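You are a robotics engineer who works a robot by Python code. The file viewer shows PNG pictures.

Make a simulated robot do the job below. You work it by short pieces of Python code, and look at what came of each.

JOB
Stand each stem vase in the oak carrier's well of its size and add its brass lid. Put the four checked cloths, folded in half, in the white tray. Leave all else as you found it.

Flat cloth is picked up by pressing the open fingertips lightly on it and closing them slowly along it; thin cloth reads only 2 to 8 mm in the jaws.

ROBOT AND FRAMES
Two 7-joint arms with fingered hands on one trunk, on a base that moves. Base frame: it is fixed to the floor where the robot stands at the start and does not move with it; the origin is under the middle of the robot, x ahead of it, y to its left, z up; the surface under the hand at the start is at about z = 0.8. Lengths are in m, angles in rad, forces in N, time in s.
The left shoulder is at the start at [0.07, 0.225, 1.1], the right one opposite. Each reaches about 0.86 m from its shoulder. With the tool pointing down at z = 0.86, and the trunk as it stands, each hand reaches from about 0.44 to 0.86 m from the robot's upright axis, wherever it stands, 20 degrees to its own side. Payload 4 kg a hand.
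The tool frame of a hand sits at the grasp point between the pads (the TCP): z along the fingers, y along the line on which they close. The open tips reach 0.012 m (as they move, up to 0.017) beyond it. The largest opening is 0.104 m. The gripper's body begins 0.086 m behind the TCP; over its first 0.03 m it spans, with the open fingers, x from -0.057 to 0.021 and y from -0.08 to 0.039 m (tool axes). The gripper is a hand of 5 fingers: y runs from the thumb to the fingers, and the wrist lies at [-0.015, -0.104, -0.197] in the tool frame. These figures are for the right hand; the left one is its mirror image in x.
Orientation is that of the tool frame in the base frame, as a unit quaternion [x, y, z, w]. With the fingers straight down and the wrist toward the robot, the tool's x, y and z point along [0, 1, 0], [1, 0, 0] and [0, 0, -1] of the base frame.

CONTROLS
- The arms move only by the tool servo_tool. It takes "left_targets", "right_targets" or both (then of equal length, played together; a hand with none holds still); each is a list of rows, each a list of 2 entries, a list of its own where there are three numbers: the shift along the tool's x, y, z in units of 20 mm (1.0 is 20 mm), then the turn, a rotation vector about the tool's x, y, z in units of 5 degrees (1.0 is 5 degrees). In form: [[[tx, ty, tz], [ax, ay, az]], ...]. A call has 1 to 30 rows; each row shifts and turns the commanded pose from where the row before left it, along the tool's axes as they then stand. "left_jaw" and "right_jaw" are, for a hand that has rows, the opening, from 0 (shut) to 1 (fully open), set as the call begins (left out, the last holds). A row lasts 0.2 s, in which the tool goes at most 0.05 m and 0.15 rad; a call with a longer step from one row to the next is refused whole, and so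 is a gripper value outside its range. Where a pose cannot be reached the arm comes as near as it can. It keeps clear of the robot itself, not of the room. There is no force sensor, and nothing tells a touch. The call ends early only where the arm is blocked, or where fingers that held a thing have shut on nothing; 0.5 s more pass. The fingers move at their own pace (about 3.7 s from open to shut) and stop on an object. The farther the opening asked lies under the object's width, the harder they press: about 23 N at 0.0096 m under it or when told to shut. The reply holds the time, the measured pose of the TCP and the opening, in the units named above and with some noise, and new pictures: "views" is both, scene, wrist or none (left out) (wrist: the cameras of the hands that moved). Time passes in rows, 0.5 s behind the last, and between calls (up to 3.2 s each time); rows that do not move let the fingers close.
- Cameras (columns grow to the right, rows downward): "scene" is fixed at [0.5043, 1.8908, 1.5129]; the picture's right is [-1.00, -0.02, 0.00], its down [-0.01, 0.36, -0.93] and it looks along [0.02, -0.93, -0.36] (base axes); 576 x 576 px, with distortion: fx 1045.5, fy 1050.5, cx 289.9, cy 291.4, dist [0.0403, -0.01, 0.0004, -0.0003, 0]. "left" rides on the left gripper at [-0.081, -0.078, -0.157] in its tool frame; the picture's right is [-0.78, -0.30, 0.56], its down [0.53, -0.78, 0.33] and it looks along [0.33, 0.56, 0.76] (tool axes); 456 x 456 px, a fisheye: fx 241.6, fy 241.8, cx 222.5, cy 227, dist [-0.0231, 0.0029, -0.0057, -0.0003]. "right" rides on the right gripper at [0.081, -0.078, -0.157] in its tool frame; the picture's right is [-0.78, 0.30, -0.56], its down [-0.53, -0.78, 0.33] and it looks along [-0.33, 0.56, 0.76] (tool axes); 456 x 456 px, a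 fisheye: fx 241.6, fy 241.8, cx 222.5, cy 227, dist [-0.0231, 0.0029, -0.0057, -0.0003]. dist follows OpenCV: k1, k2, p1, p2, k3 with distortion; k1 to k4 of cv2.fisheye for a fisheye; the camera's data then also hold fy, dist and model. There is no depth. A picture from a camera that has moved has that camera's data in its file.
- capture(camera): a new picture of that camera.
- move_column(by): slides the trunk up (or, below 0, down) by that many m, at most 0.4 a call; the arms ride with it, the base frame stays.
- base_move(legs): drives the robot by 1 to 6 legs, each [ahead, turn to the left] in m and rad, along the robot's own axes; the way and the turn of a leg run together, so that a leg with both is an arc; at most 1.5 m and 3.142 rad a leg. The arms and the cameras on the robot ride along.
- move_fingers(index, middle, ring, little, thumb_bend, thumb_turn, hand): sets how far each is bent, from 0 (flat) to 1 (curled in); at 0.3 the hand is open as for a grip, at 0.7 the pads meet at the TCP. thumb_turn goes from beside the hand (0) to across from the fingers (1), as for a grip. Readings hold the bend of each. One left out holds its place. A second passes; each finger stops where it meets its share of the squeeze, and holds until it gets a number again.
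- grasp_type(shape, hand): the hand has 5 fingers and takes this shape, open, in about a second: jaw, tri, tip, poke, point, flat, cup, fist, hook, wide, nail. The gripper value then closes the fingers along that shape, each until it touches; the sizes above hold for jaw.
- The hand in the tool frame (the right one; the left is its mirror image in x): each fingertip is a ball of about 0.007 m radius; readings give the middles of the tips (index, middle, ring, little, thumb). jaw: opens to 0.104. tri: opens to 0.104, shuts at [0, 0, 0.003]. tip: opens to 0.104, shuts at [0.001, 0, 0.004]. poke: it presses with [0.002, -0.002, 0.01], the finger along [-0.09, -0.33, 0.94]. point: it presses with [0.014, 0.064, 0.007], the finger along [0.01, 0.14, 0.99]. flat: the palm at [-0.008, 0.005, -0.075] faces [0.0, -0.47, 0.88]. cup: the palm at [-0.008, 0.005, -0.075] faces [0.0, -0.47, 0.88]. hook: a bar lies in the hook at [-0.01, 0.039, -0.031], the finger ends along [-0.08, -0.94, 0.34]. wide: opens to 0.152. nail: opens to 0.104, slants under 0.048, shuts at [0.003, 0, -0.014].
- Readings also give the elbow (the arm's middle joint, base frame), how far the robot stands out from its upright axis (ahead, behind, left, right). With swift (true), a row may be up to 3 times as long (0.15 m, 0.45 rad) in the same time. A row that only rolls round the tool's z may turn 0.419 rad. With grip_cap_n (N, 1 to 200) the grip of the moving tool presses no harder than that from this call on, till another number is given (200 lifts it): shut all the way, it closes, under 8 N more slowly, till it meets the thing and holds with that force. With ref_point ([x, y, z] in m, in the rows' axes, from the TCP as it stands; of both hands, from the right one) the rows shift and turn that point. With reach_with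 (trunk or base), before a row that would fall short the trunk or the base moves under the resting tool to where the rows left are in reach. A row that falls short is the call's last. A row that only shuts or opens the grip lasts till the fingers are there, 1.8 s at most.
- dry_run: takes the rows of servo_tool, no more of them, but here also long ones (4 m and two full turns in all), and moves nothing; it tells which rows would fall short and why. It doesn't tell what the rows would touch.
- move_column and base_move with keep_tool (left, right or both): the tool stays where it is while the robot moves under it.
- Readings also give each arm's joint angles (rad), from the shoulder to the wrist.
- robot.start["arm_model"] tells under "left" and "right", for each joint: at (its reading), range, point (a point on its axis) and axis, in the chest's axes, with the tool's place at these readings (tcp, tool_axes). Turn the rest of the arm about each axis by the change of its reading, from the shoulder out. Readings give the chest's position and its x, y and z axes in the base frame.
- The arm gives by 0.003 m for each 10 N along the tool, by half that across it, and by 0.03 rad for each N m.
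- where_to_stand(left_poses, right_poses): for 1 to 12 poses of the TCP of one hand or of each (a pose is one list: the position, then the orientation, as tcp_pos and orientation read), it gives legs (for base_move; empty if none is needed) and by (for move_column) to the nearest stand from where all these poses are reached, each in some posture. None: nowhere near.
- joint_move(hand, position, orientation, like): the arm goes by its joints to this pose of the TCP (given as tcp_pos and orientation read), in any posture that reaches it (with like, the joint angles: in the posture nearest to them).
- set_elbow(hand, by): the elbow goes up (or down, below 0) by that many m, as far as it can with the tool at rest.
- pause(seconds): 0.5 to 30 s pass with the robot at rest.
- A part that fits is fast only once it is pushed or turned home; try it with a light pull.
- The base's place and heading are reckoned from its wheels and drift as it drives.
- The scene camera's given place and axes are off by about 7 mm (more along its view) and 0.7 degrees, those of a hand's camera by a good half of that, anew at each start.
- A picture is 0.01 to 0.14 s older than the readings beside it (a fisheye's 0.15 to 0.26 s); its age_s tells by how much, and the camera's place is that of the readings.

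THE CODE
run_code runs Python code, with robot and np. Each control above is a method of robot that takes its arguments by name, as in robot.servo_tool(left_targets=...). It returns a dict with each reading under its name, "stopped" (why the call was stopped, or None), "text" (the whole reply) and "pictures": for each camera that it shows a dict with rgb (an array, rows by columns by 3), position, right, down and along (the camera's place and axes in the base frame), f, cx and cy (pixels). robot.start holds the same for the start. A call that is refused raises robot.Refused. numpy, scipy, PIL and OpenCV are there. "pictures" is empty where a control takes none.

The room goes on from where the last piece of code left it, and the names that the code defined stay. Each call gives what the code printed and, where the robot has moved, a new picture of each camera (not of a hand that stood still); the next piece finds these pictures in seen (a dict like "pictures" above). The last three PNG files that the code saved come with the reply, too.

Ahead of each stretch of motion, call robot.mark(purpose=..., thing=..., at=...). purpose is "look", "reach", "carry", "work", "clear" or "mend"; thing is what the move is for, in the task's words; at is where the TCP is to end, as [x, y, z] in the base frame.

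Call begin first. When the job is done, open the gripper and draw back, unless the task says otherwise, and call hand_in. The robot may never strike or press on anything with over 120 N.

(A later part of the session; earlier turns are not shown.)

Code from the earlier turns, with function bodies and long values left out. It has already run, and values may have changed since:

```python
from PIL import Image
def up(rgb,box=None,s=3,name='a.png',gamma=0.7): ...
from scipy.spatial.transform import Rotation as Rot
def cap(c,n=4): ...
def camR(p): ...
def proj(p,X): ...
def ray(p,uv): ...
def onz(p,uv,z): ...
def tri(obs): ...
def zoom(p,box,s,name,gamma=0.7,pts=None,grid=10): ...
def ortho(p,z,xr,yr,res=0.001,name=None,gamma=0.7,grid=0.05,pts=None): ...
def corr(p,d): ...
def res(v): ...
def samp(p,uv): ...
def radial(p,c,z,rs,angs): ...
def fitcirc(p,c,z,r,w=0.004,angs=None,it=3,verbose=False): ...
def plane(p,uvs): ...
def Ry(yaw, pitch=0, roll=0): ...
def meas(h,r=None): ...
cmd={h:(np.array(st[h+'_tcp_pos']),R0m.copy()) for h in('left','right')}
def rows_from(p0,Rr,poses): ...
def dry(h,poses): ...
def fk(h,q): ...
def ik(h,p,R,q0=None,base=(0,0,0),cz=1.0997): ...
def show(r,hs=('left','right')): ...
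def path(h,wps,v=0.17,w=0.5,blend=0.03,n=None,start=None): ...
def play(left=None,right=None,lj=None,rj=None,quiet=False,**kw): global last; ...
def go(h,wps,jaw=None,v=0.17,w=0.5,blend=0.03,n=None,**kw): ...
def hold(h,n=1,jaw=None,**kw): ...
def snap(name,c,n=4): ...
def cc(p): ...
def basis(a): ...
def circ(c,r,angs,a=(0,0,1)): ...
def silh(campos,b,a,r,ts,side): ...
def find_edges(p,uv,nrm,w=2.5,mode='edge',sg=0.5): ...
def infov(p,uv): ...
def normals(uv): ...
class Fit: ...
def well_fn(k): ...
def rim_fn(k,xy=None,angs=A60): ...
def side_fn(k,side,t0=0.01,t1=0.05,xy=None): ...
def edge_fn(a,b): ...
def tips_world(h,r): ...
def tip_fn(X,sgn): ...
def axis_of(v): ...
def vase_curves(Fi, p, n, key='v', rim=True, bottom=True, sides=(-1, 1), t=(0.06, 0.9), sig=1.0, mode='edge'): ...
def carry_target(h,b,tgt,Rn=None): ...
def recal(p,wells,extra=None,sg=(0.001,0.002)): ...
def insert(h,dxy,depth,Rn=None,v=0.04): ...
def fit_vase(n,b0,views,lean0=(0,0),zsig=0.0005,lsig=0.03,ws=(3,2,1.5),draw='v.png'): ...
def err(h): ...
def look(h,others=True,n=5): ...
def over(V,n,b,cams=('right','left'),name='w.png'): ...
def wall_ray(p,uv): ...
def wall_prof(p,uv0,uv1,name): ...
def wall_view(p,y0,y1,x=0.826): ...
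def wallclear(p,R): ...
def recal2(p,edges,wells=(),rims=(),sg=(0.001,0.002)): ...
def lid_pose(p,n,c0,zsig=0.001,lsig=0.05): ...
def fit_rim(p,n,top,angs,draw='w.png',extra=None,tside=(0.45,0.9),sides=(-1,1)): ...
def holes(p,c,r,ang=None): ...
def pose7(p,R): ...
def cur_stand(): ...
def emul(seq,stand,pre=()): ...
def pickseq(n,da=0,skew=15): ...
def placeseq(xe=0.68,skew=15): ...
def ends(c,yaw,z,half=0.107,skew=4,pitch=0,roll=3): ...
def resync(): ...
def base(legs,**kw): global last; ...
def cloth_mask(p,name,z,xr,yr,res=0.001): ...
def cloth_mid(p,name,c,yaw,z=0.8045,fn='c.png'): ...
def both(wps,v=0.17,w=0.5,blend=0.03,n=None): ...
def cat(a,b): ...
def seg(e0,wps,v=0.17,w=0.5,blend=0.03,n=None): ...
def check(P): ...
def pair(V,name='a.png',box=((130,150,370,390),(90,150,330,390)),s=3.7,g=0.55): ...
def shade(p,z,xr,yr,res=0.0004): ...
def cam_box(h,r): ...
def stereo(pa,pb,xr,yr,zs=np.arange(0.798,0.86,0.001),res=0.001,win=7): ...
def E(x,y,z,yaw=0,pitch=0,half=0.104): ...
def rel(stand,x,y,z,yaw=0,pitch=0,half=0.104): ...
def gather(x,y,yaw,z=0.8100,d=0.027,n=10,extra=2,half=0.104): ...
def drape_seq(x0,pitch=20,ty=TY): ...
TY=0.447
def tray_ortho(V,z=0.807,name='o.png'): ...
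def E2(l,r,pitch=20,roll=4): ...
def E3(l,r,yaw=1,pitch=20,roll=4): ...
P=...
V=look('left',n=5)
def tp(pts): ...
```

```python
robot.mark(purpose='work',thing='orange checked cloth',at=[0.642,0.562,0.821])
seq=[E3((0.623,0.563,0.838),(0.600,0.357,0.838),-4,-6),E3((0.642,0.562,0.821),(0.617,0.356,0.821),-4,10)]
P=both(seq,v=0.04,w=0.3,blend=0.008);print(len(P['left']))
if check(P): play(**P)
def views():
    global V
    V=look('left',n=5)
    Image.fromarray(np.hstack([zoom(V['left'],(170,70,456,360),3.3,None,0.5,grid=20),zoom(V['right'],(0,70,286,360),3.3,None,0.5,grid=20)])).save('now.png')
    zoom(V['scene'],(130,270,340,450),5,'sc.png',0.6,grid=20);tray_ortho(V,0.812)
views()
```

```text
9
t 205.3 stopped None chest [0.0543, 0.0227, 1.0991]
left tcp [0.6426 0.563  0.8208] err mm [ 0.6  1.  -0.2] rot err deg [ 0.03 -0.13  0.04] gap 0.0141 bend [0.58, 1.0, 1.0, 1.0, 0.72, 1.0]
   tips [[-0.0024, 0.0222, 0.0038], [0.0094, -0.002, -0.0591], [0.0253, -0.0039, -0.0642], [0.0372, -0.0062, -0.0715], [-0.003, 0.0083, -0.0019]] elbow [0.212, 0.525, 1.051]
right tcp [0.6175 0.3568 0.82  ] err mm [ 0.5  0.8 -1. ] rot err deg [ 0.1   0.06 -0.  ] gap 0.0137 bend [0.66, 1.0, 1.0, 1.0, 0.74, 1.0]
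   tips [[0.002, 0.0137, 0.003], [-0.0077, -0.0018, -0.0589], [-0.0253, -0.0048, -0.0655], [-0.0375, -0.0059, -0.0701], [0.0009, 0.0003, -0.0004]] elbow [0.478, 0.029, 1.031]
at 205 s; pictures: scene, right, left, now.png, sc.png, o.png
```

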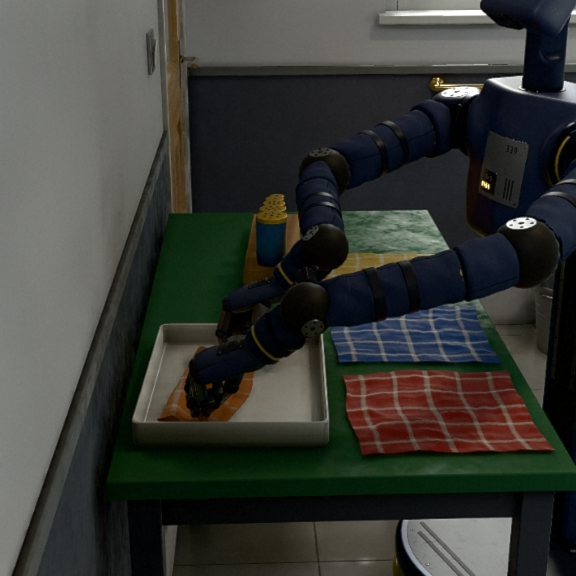

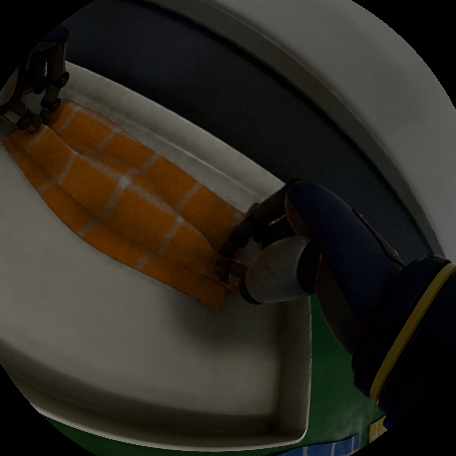

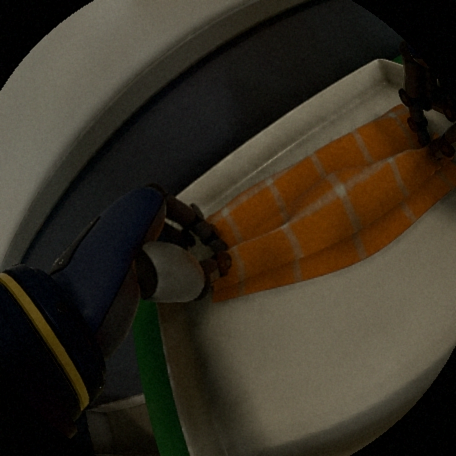

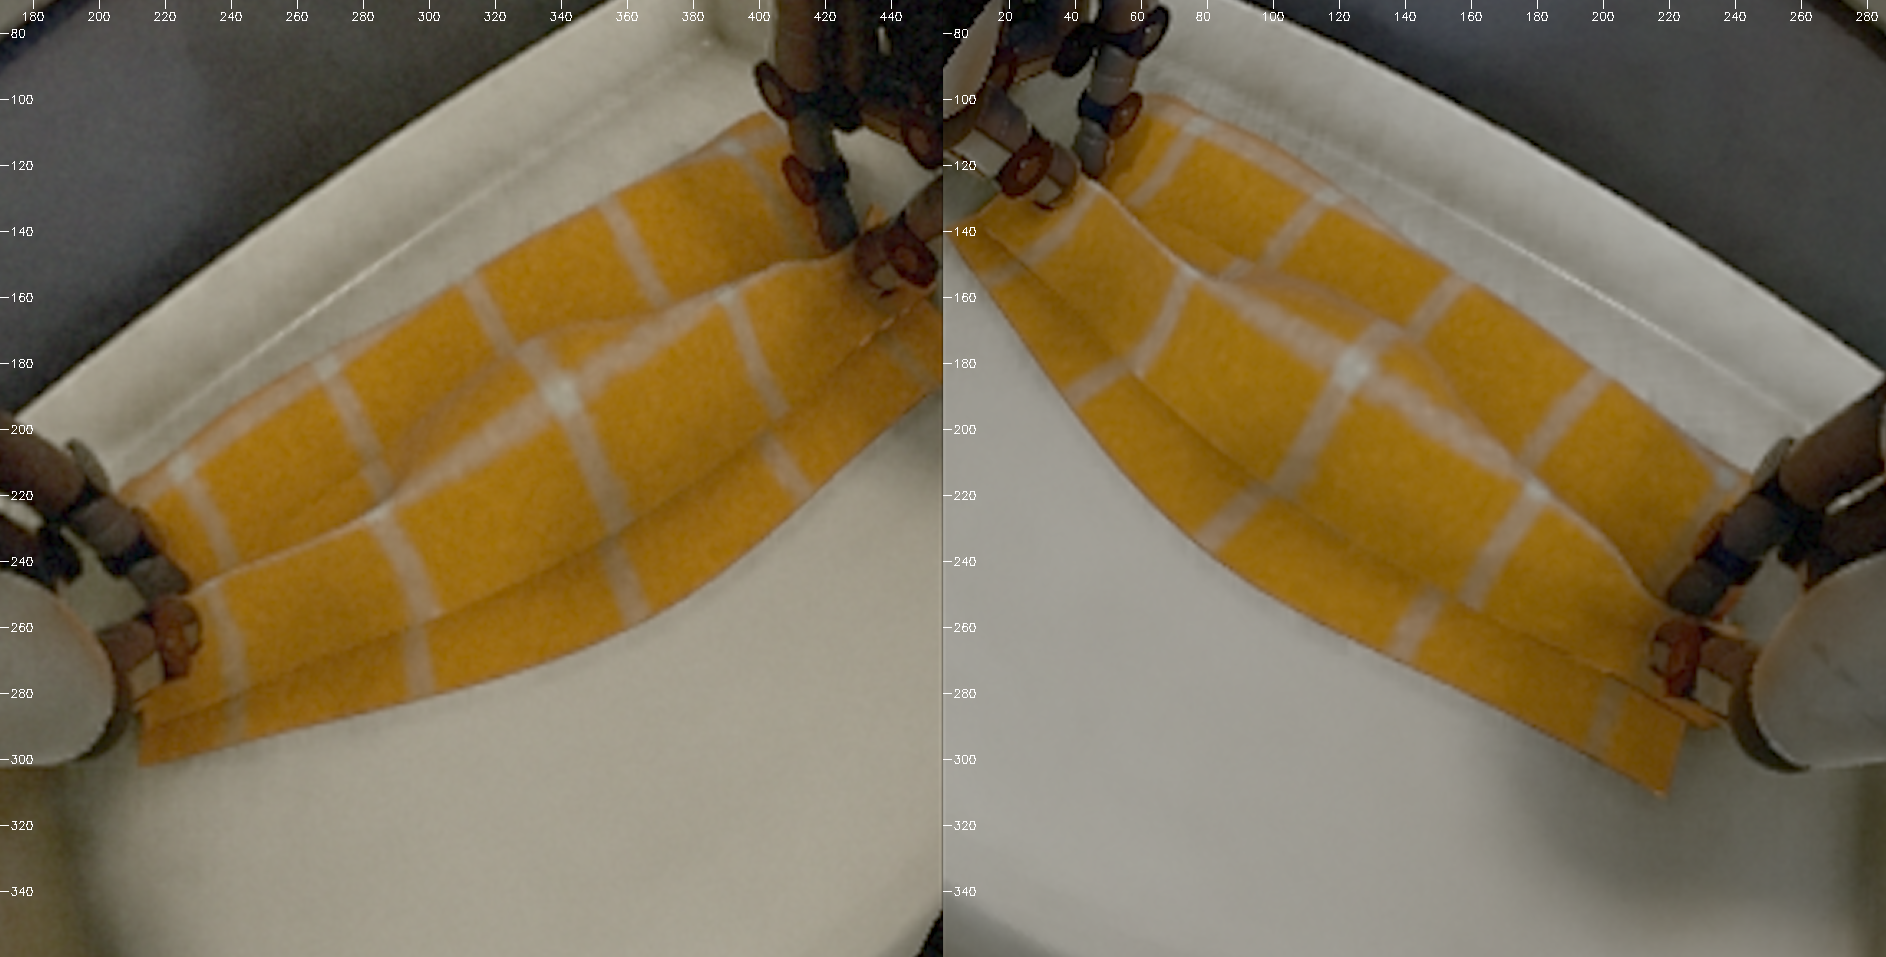

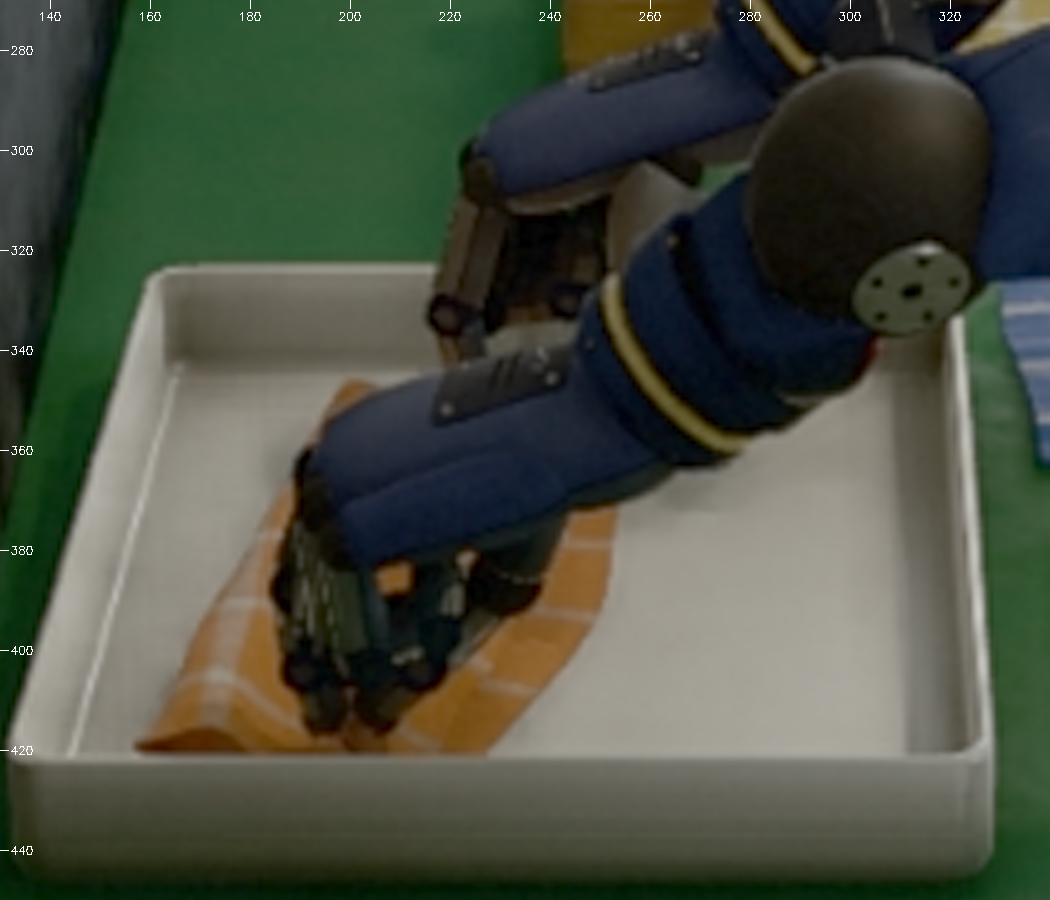

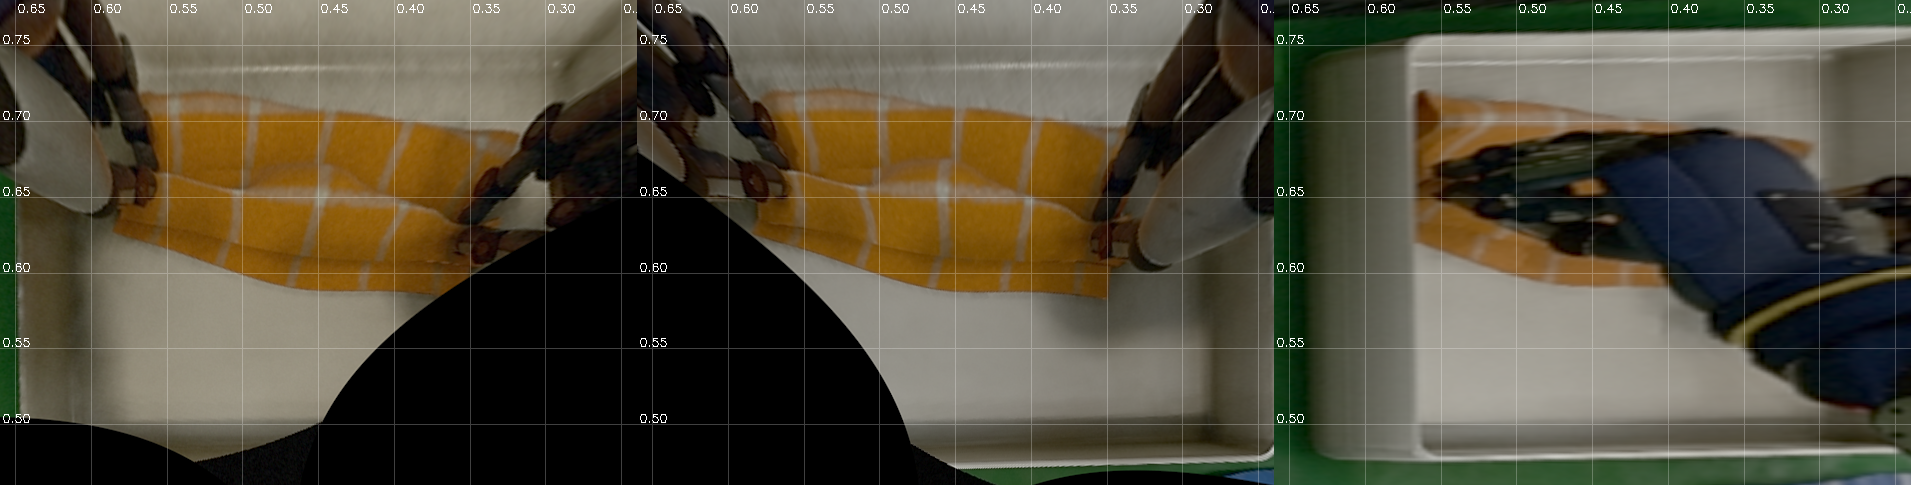

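```python
tp({'cornerL':((215,290),(12,139)),'edge1':((240,282),(26,154)),'edge2':((299,258),(58,183)),'edge3':((357,230),(104,222)),'edge4':((406,196),(160,254)),
's1_1':((234,248),(46,127)),'s1_2':((284,225),(73,152)),'s1_3':((339,190),(123,182)),'s1_4':((391,159),(179,218)),
's3_1':((224,211),(77,107)),'s3_2':((269,180),(116,128)),'s3_5':((393,114),(237,216)),
'hem2':((297,280),(42,193)),'hem3':((363,258),(81,236)),'hem4':((413,221),(138,269))})
```

```text
cornerL [0.6453 0.5874 0.7974] [array([0.3, 0.8]), array([ 0.5, -0.6])]
edge1 [0.6446 0.5649 0.7893] [array([0.1, 0.3]), array([ 0.2, -0.2])]
edge2 [0.625  0.5074 0.804 ] [array([-0., -0.]), array([-0.,  0.])]
edge3 [0.619  0.4565 0.7978] [array([0.1, 0.2]), array([ 0.2, -0.2])]
edge4 [0.614  0.4049 0.8012] [array([-0.1, -0.3]), array([-0.2,  0.3])]
s1_1 [0.6522 0.5462 0.8254] [array([-0., -0.]), array([-0.,  0.])]
s1_2 [0.6372 0.5031 0.8323] [array([0.3, 0.9]), array([ 0.6, -0.7])]
s1_3 [0.635  0.4558 0.8322] [array([0.2, 0.4]), array([ 0.3, -0.3])]
s1_4 [0.629  0.407  0.8331] [array([-0.1, -0.3]), array([-0.2,  0.3])]
s3_1 [0.6922 0.5409 0.8284] [array([0.1, 0.2]), array([ 0.1, -0.1])]
s3_2 [0.6898 0.4923 0.8295] [array([0.1, 0.1]), array([ 0.1, -0.1])]
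s3_5 [0.672  0.3547 0.8256] [array([0.1, 0.3]), array([ 0.2, -0.2])]
hem2 [0.615 0.518 0.794] [array([-0.1, -0.3]), array([-0.2,  0.2])]
hem3 [0.5966 0.4666 0.7997] [array([-0.1, -0.4]), array([-0.3,  0.3])]
hem4 [0.5935 0.4168 0.8016] [array([-0.1, -0.3]), array([-0.2,  0.2])]
at 205 s; pictures: none, as the robot has not moved
```

```python
robot.mark(purpose='mend',thing='orange checked cloth',at=[0.655,0.562,0.865])
seq=[E3((0.66,0.56,0.868),(0.645,0.353,0.875),-3,18),E3((0.714,0.555,0.872),(0.718,0.348,0.884),-2,25),E3((0.685,0.559,0.876),(0.675,0.352,0.884),-3,25),E3((0.655,0.562,0.865),(0.637,0.356,0.868),-4,25)]
P=both(seq,v=0.08,w=0.35,blend=0.01);print(len(P['left']))
if check(P): play(**P)
views()
```

```text
16
t 209.0 stopped None chest [0.0546, 0.0227, 1.098]
left tcp [0.6557 0.563  0.8642] err mm [ 0.7  1.  -0.8] rot err deg [ 0.09 -0.08  0.26] gap 0.0141 bend [0.58, 1.0, 1.0, 1.0, 0.72, 1.0]
   tips [[-0.0024, 0.0222, 0.0038], [0.0094, -0.002, -0.0591], [0.0253, -0.0039, -0.0642], [0.0372, -0.0062, -0.0715], [-0.003, 0.0083, -0.0019]] elbow [0.178, 0.544, 1.039]
right tcp [0.6388 0.3561 0.8669] err mm [ 1.8  0.1 -1.1] rot err deg [ 0.07 -0.05 -0.11] gap 0.0137 bend [0.66, 1.0, 1.0, 1.0, 0.74, 1.0]
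   tips [[0.002, 0.0137, 0.003], [-0.0077, -0.0018, -0.0589], [-0.0253, -0.0048, -0.0655], [-0.0375, -0.0059, -0.0701], [0.0009, 0.0003, -0.0004]] elbow [0.477, 0.032, 1.036]
at 209 s; pictures: scene, right, left, now.png, sc.png, o.png
```

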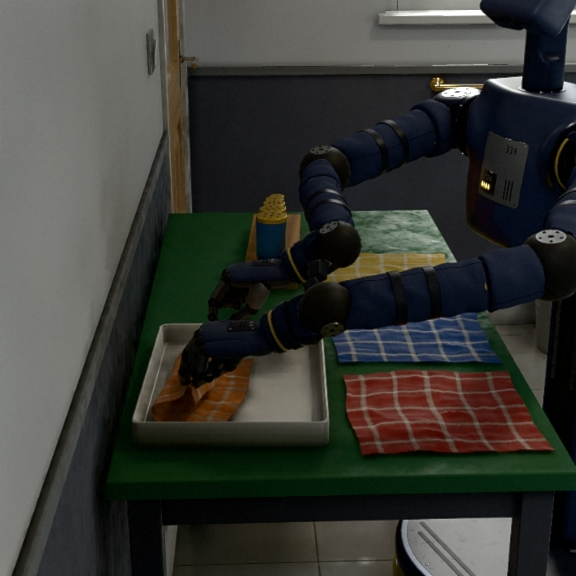

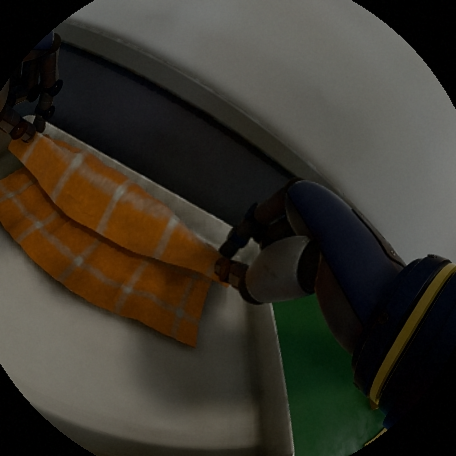

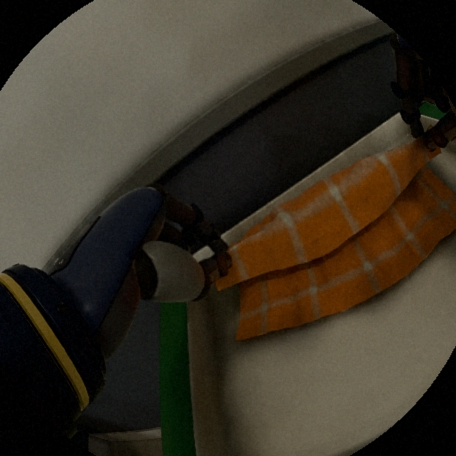

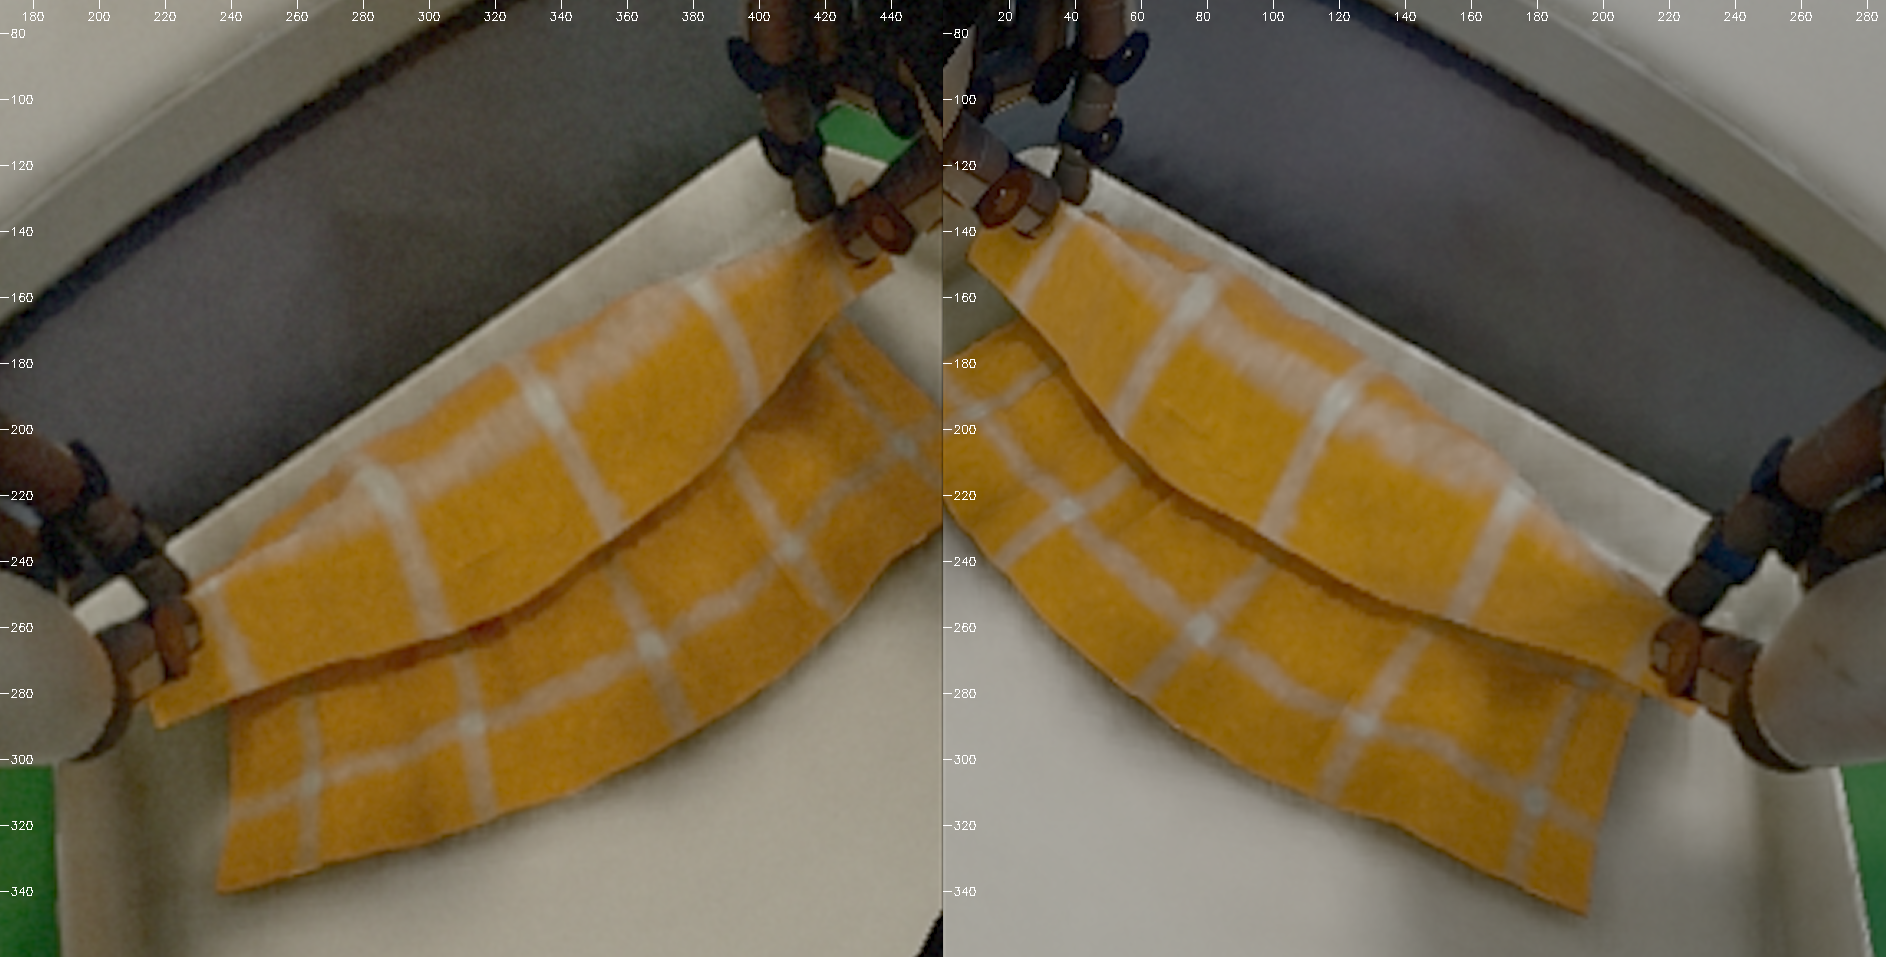

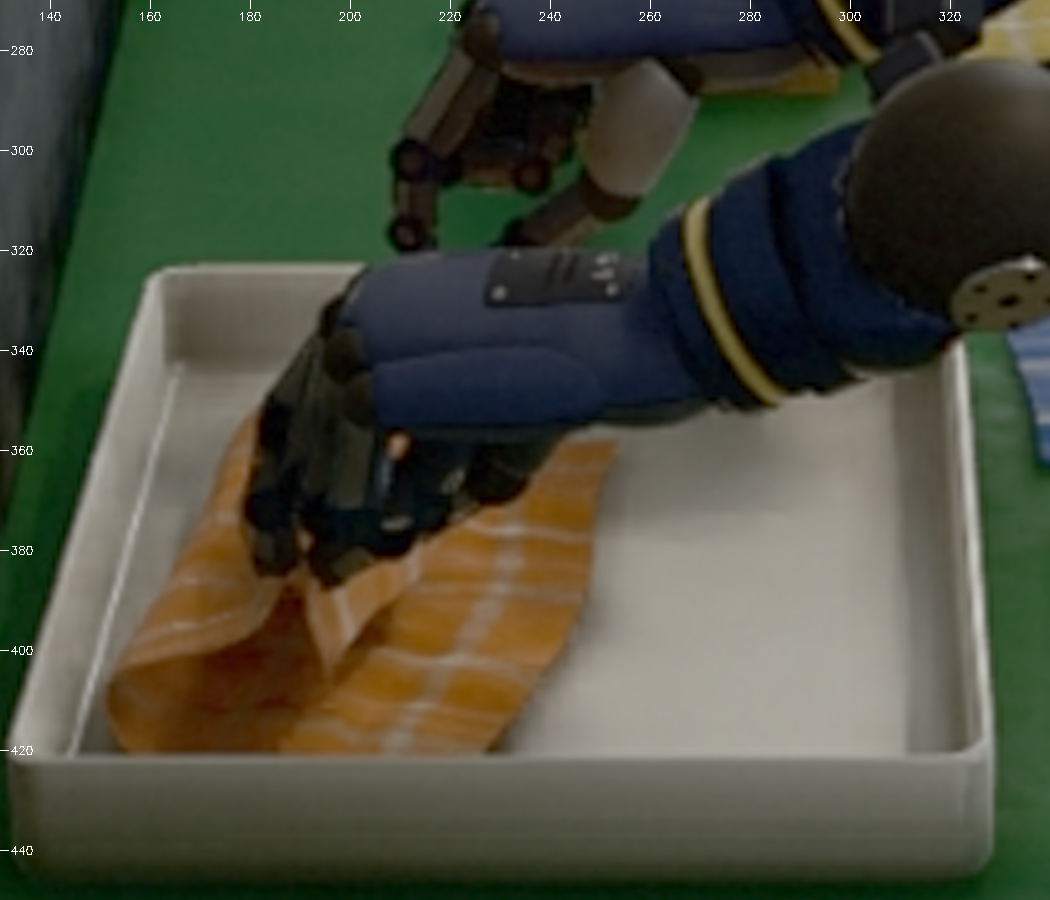

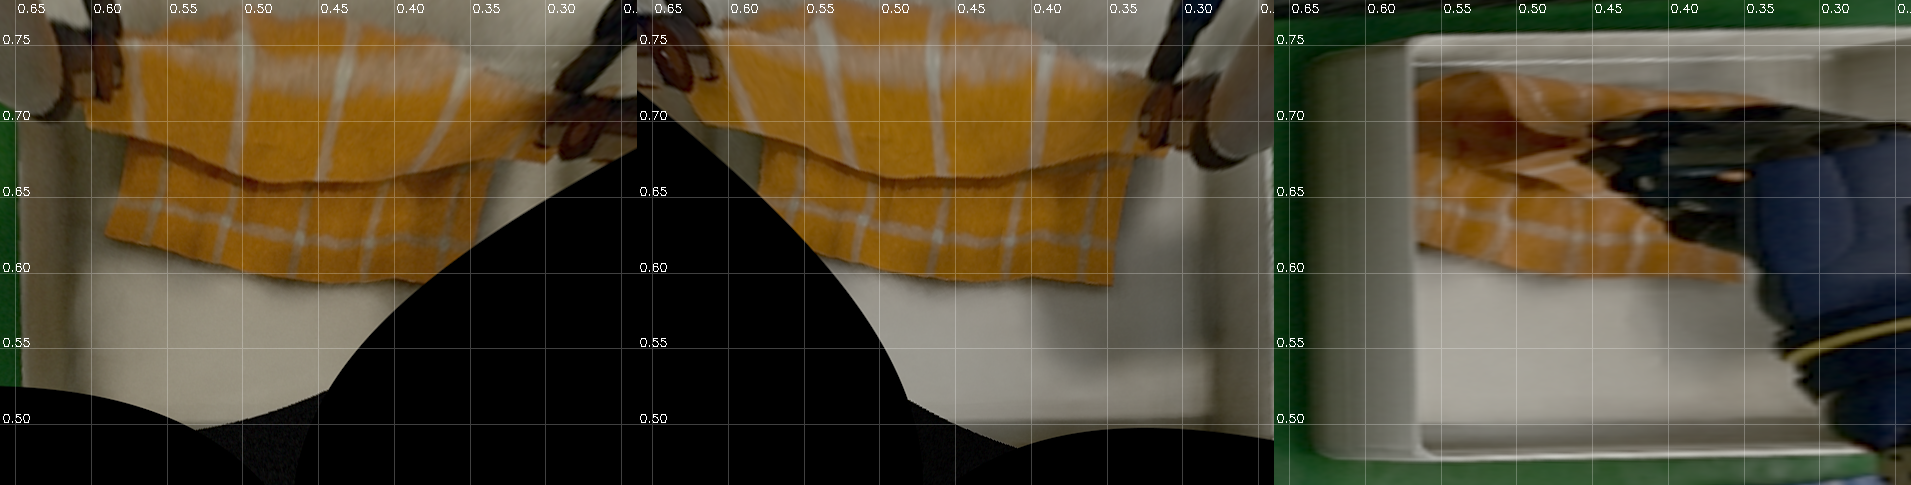

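```python
seq=[E3((0.655,0.563,0.868),(0.631,0.357,0.869),-4,8)]
P=both(seq,v=0.08,w=0.4,n=4)
if check(P): play(**P,quiet=True)
robot.mark(purpose='clear',thing='orange checked cloth',at=[0.64,0.563,0.90])
e=seq[0]
P=cat({h:[e[h]]*3 for h in e},seg(e,[E3((0.64,0.563,0.905),(0.62,0.357,0.905),-4,5)],v=0.08))
play(**P,lj=0.55,rj=0.55)
views()
```

```text
t 213.1 stopped None chest [0.0545, 0.0227, 1.099]
left tcp [0.6406 0.5634 0.9043] err mm [ 0.6  0.4 -0.7] rot err deg [-0.2  -0.01 -0.22] gap 0.0545 bend [0.48, 0.93, 0.95, 0.96, 0.51, 1.0]
   tips [[0.0004, 0.0364, 0.004], [0.0091, -0.0029, -0.0468], [0.025, -0.0062, -0.0555], [0.0372, -0.008, -0.0627], [-0.0002, -0.0366, 0.0036]] elbow [0.221, 0.523, 1.098]
right tcp [0.6217 0.3573 0.9039] err mm [ 1.7  0.3 -1.1] rot err deg [-0.09 -0.05 -0.16] gap 0.058 bend [0.48, 0.93, 0.95, 0.96, 0.46, 1.0]
   tips [[-0.0007, 0.0356, 0.0042], [-0.008, -0.0041, -0.0479], [-0.0253, -0.007, -0.0544], [-0.0365, -0.0086, -0.0616], [0.0002, -0.0372, 0.0031]] elbow [0.486, 0.027, 1.075]
at 213 s; pictures: scene, right, left, now.png, sc.png, o.png
```

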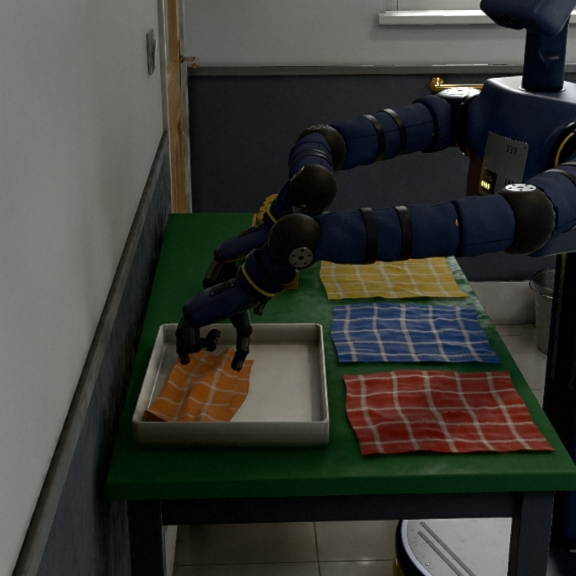

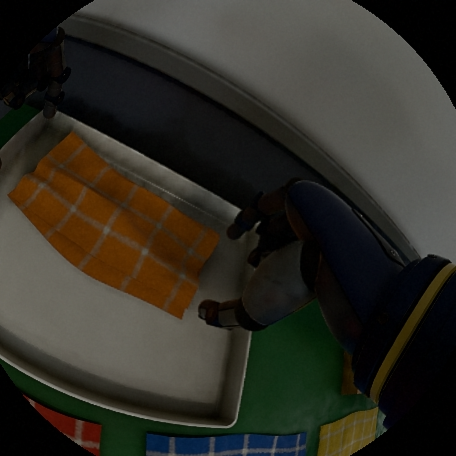

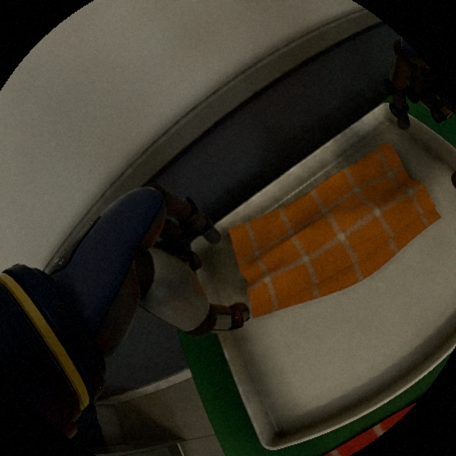

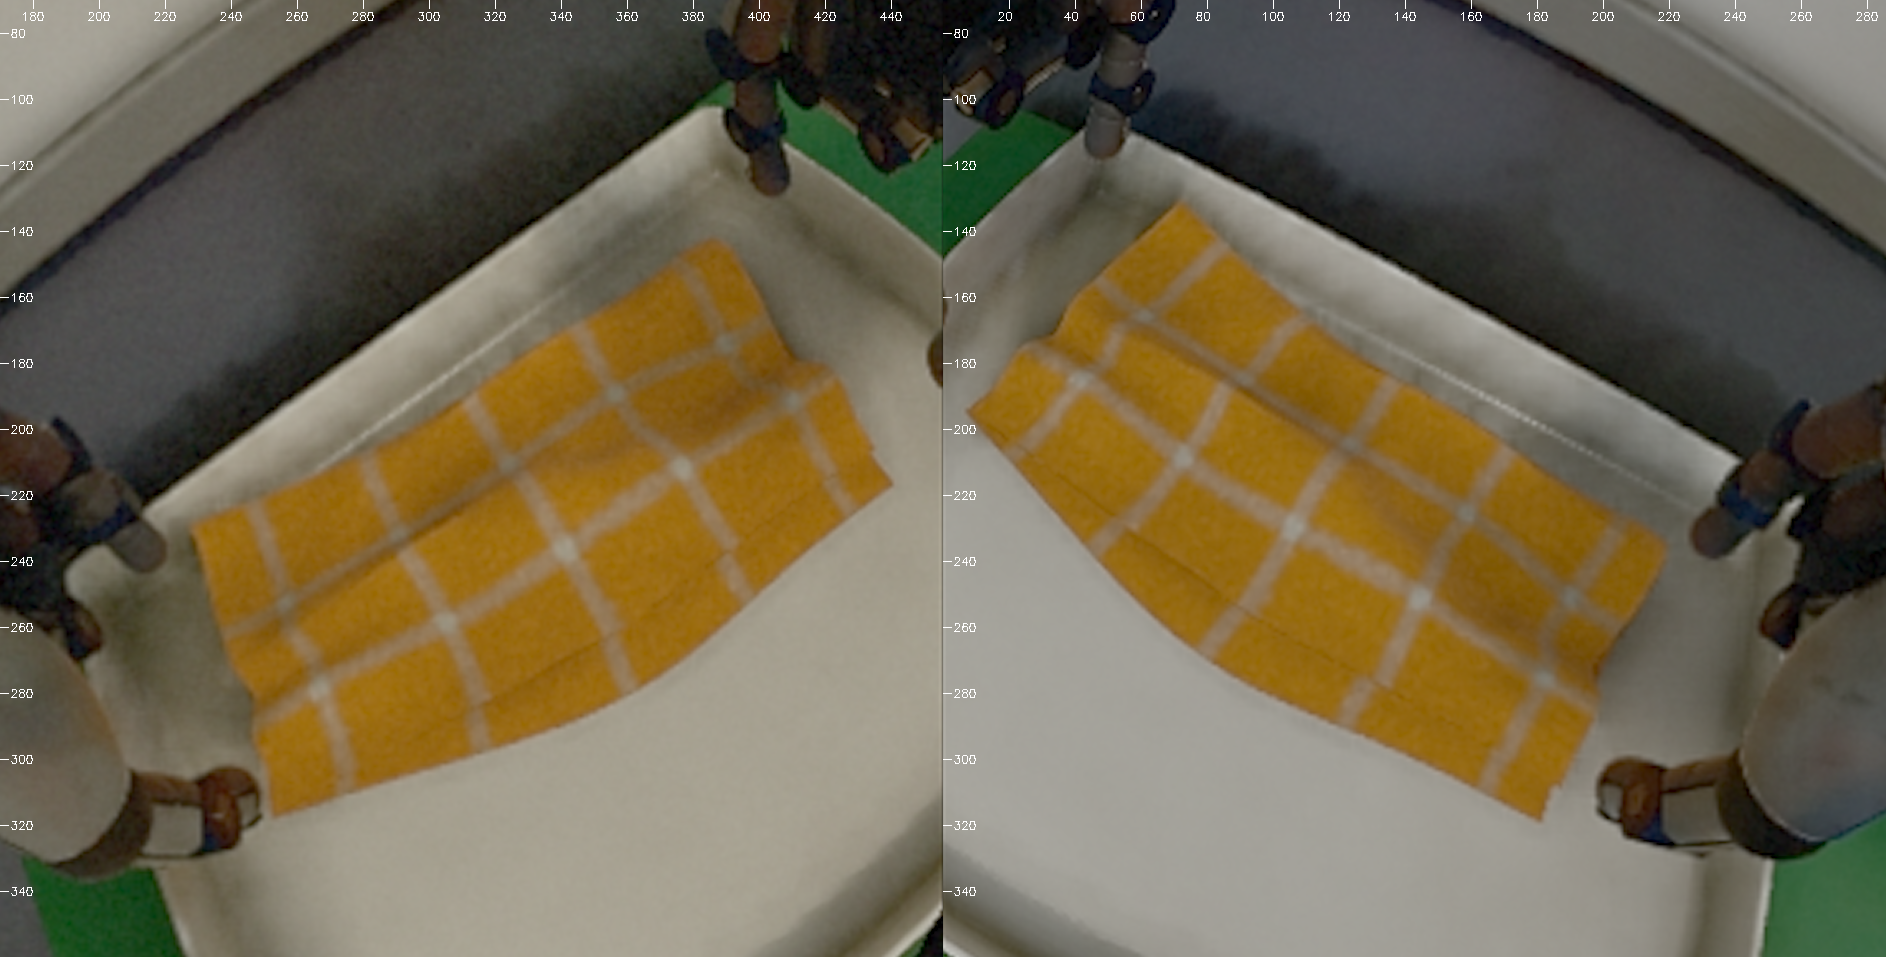

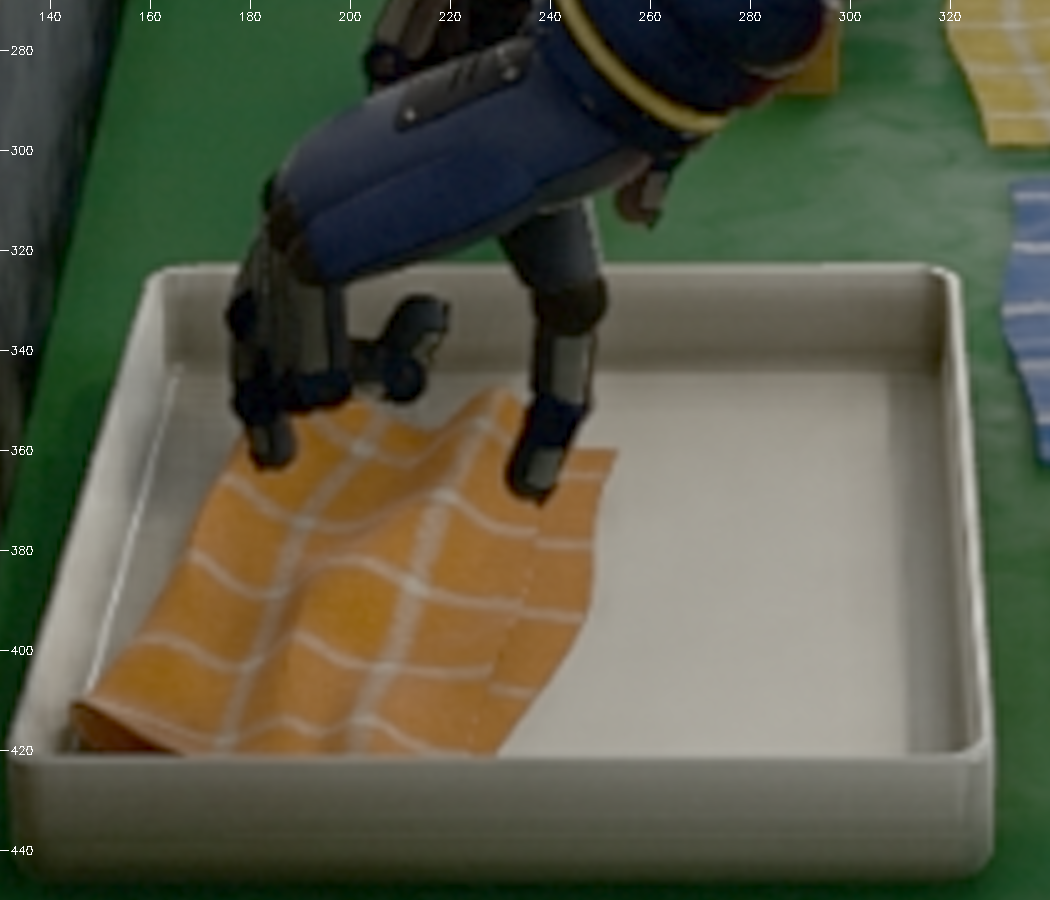

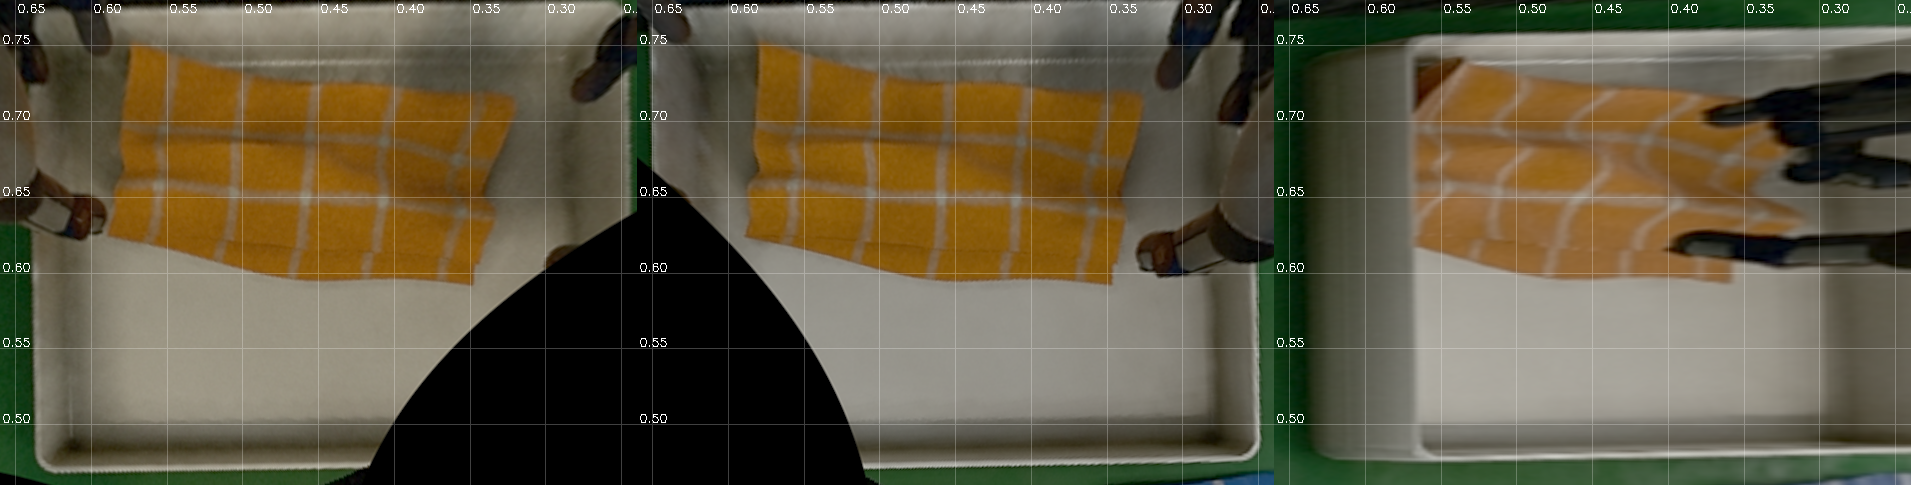

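```python
def pick_seq(x,y,yaw,pitch=0):
    return [E(x+0.02,y,0.89,yaw,pitch),E(x,y,0.81,yaw,pitch),E(x-0.028,y,0.81,yaw,pitch),E(x-0.04,y,0.90,yaw,pitch),E(x-0.03,y,1.0,yaw,pitch+5),E(x,y,1.075,yaw,pitch+10)]
def drape_b(xh,ty=TY,zf=0.0):
    return [E(xh+0.02,ty,1.075+zf,1,10),E(xh-0.055,ty,0.99+zf,1,5),E(xh-0.125,ty,0.885+zf,1,0),E(xh-0.04,ty,0.868+zf,1,0)]
cs_=cur_stand();print(cs_)
RED=(0.4015,0.518,3.4);BLU=(0.416,0.224,0.5);YEL=(0.432,-0.063,2.5)
for nm,c in [('red',RED),('blue',BLU)]:
    print(nm,emul(pick_seq(*c)+drape_b(0.615),cs_)[:600])
print('far',emul(drape_b(0.725,zf=0.015),cs_)[:400])
```

```text
[ 0.0545  0.0227 24.2917  1.099 ]
red right hand would fall short: row 2, 3, 4, 5, 6 (row 2: the arm would meet the robot's body; short by 0.006 m and 0.0 rad; another posture of the arm reaches the last pose
blue OK
far left hand would fall short: row 1, 2 (row 1: the arm is stretched; short by 0.096 m and 0.052 rad; another posture of the arm reaches the last pose; with reach_with the r
at 213 s; pictures: scene
```

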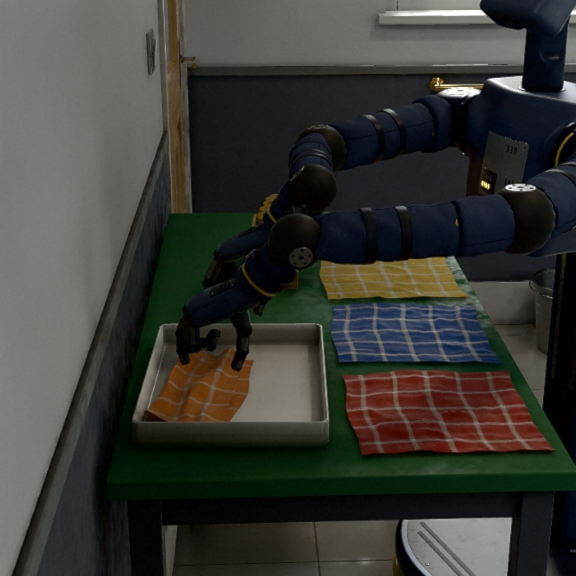

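```python
BLU=(0.4155,0.2235,0.5)
robot.mark(purpose='reach',thing='blue checked cloth',at=[BLU[0],BLU[1]+0.104,0.811])
seq=[E(0.52,0.34,0.905,0,2),E(BLU[0],BLU[1],0.875,BLU[2]),E(BLU[0],BLU[1],0.835,BLU[2])]
P=both(seq,v=0.17,blend=0.04)
P=cat(P,seg(seq[-1],[E(BLU[0],BLU[1],0.8115,BLU[2])],v=0.05,n=3))
# one flowing path with a slow end
def flow(seq,v=0.17,vend=0.04,dend=0.025,w=0.5,blend=0.04):
    D=both(seq,v=v,w=w,blend=blend,n=400)
    d=np.zeros(400);prev={h:cmd[h] for h in D}
    for i in range(400):
        d[i]=max(max(np.linalg.norm(D[h][i][0]-prev[h][0]),Rot.from_matrix(D[h][i][1]@prev[h][1].T).magnitude()*v/w) for h in D);prev={h:D[h][i] for h in D}
    s=np.cumsum(d);L=s[-1]
    sp=np.minimum.reduce([np.full(400,v),np.sqrt(2*0.3*(s+0.001)),np.sqrt(vend**2+2*0.2*np.maximum(L-s-dend*0.3,0))])
    t=np.cumsum(d/sp);n=int(np.ceil(t[-1]/0.2));idx=[min(399,int(np.searchsorted(t,t[-1]*(k+1)/n-1e-9))) for k in range(n)];idx[-1]=399
    return {h:[D[h][i] for i in idx] for h in D}
P=flow(seq[:2]+[E(BLU[0],BLU[1],0.8115,BLU[2])])
print(len(P['left']),np.round([p[0][2] for p in P['left']],3))
if check(P): play(**P,lj=0.55,rj=0.55)
V=look('left');pair(V,'now.png')
```

```text
15 [0.905 0.905 0.905 0.905 0.905 0.904 0.9   0.894 0.888 0.882 0.871 0.848 0.829 0.818 0.812]
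t 216.6 stopped None chest [0.054, 0.0222, 1.0987]
left tcp [0.4149 0.3286 0.8122] err mm [0.3 1.1 0.7] rot err deg [ 0.11 -0.15 -0.17] gap 0.0547 bend [0.48, 0.93, 0.95, 0.96, 0.51, 1.0]
   tips [[0.0004, 0.0364, 0.004], [0.0091, -0.0029, -0.0468], [0.025, -0.0062, -0.0555], [0.0372, -0.008, -0.0627], [-0.0002, -0.0366, 0.0036]] elbow [0.112, 0.575, 1.103]
right tcp [0.4172 0.1195 0.8122] err mm [ 0.8 -0.   0.7] rot err deg [-0.19  0.06  0.07] gap 0.058 bend [0.47, 0.93, 0.95, 0.96, 0.46, 1.0]
   tips [[-0.0007, 0.0356, 0.0042], [-0.008, -0.0041, -0.0479], [-0.0253, -0.007, -0.0544], [-0.0365, -0.0086, -0.0616], [-0.0012, -0.0374, 0.0026]] elbow [0.537, -0.1, 1.11]
at 217 s; pictures: scene, right, left, now.png
```

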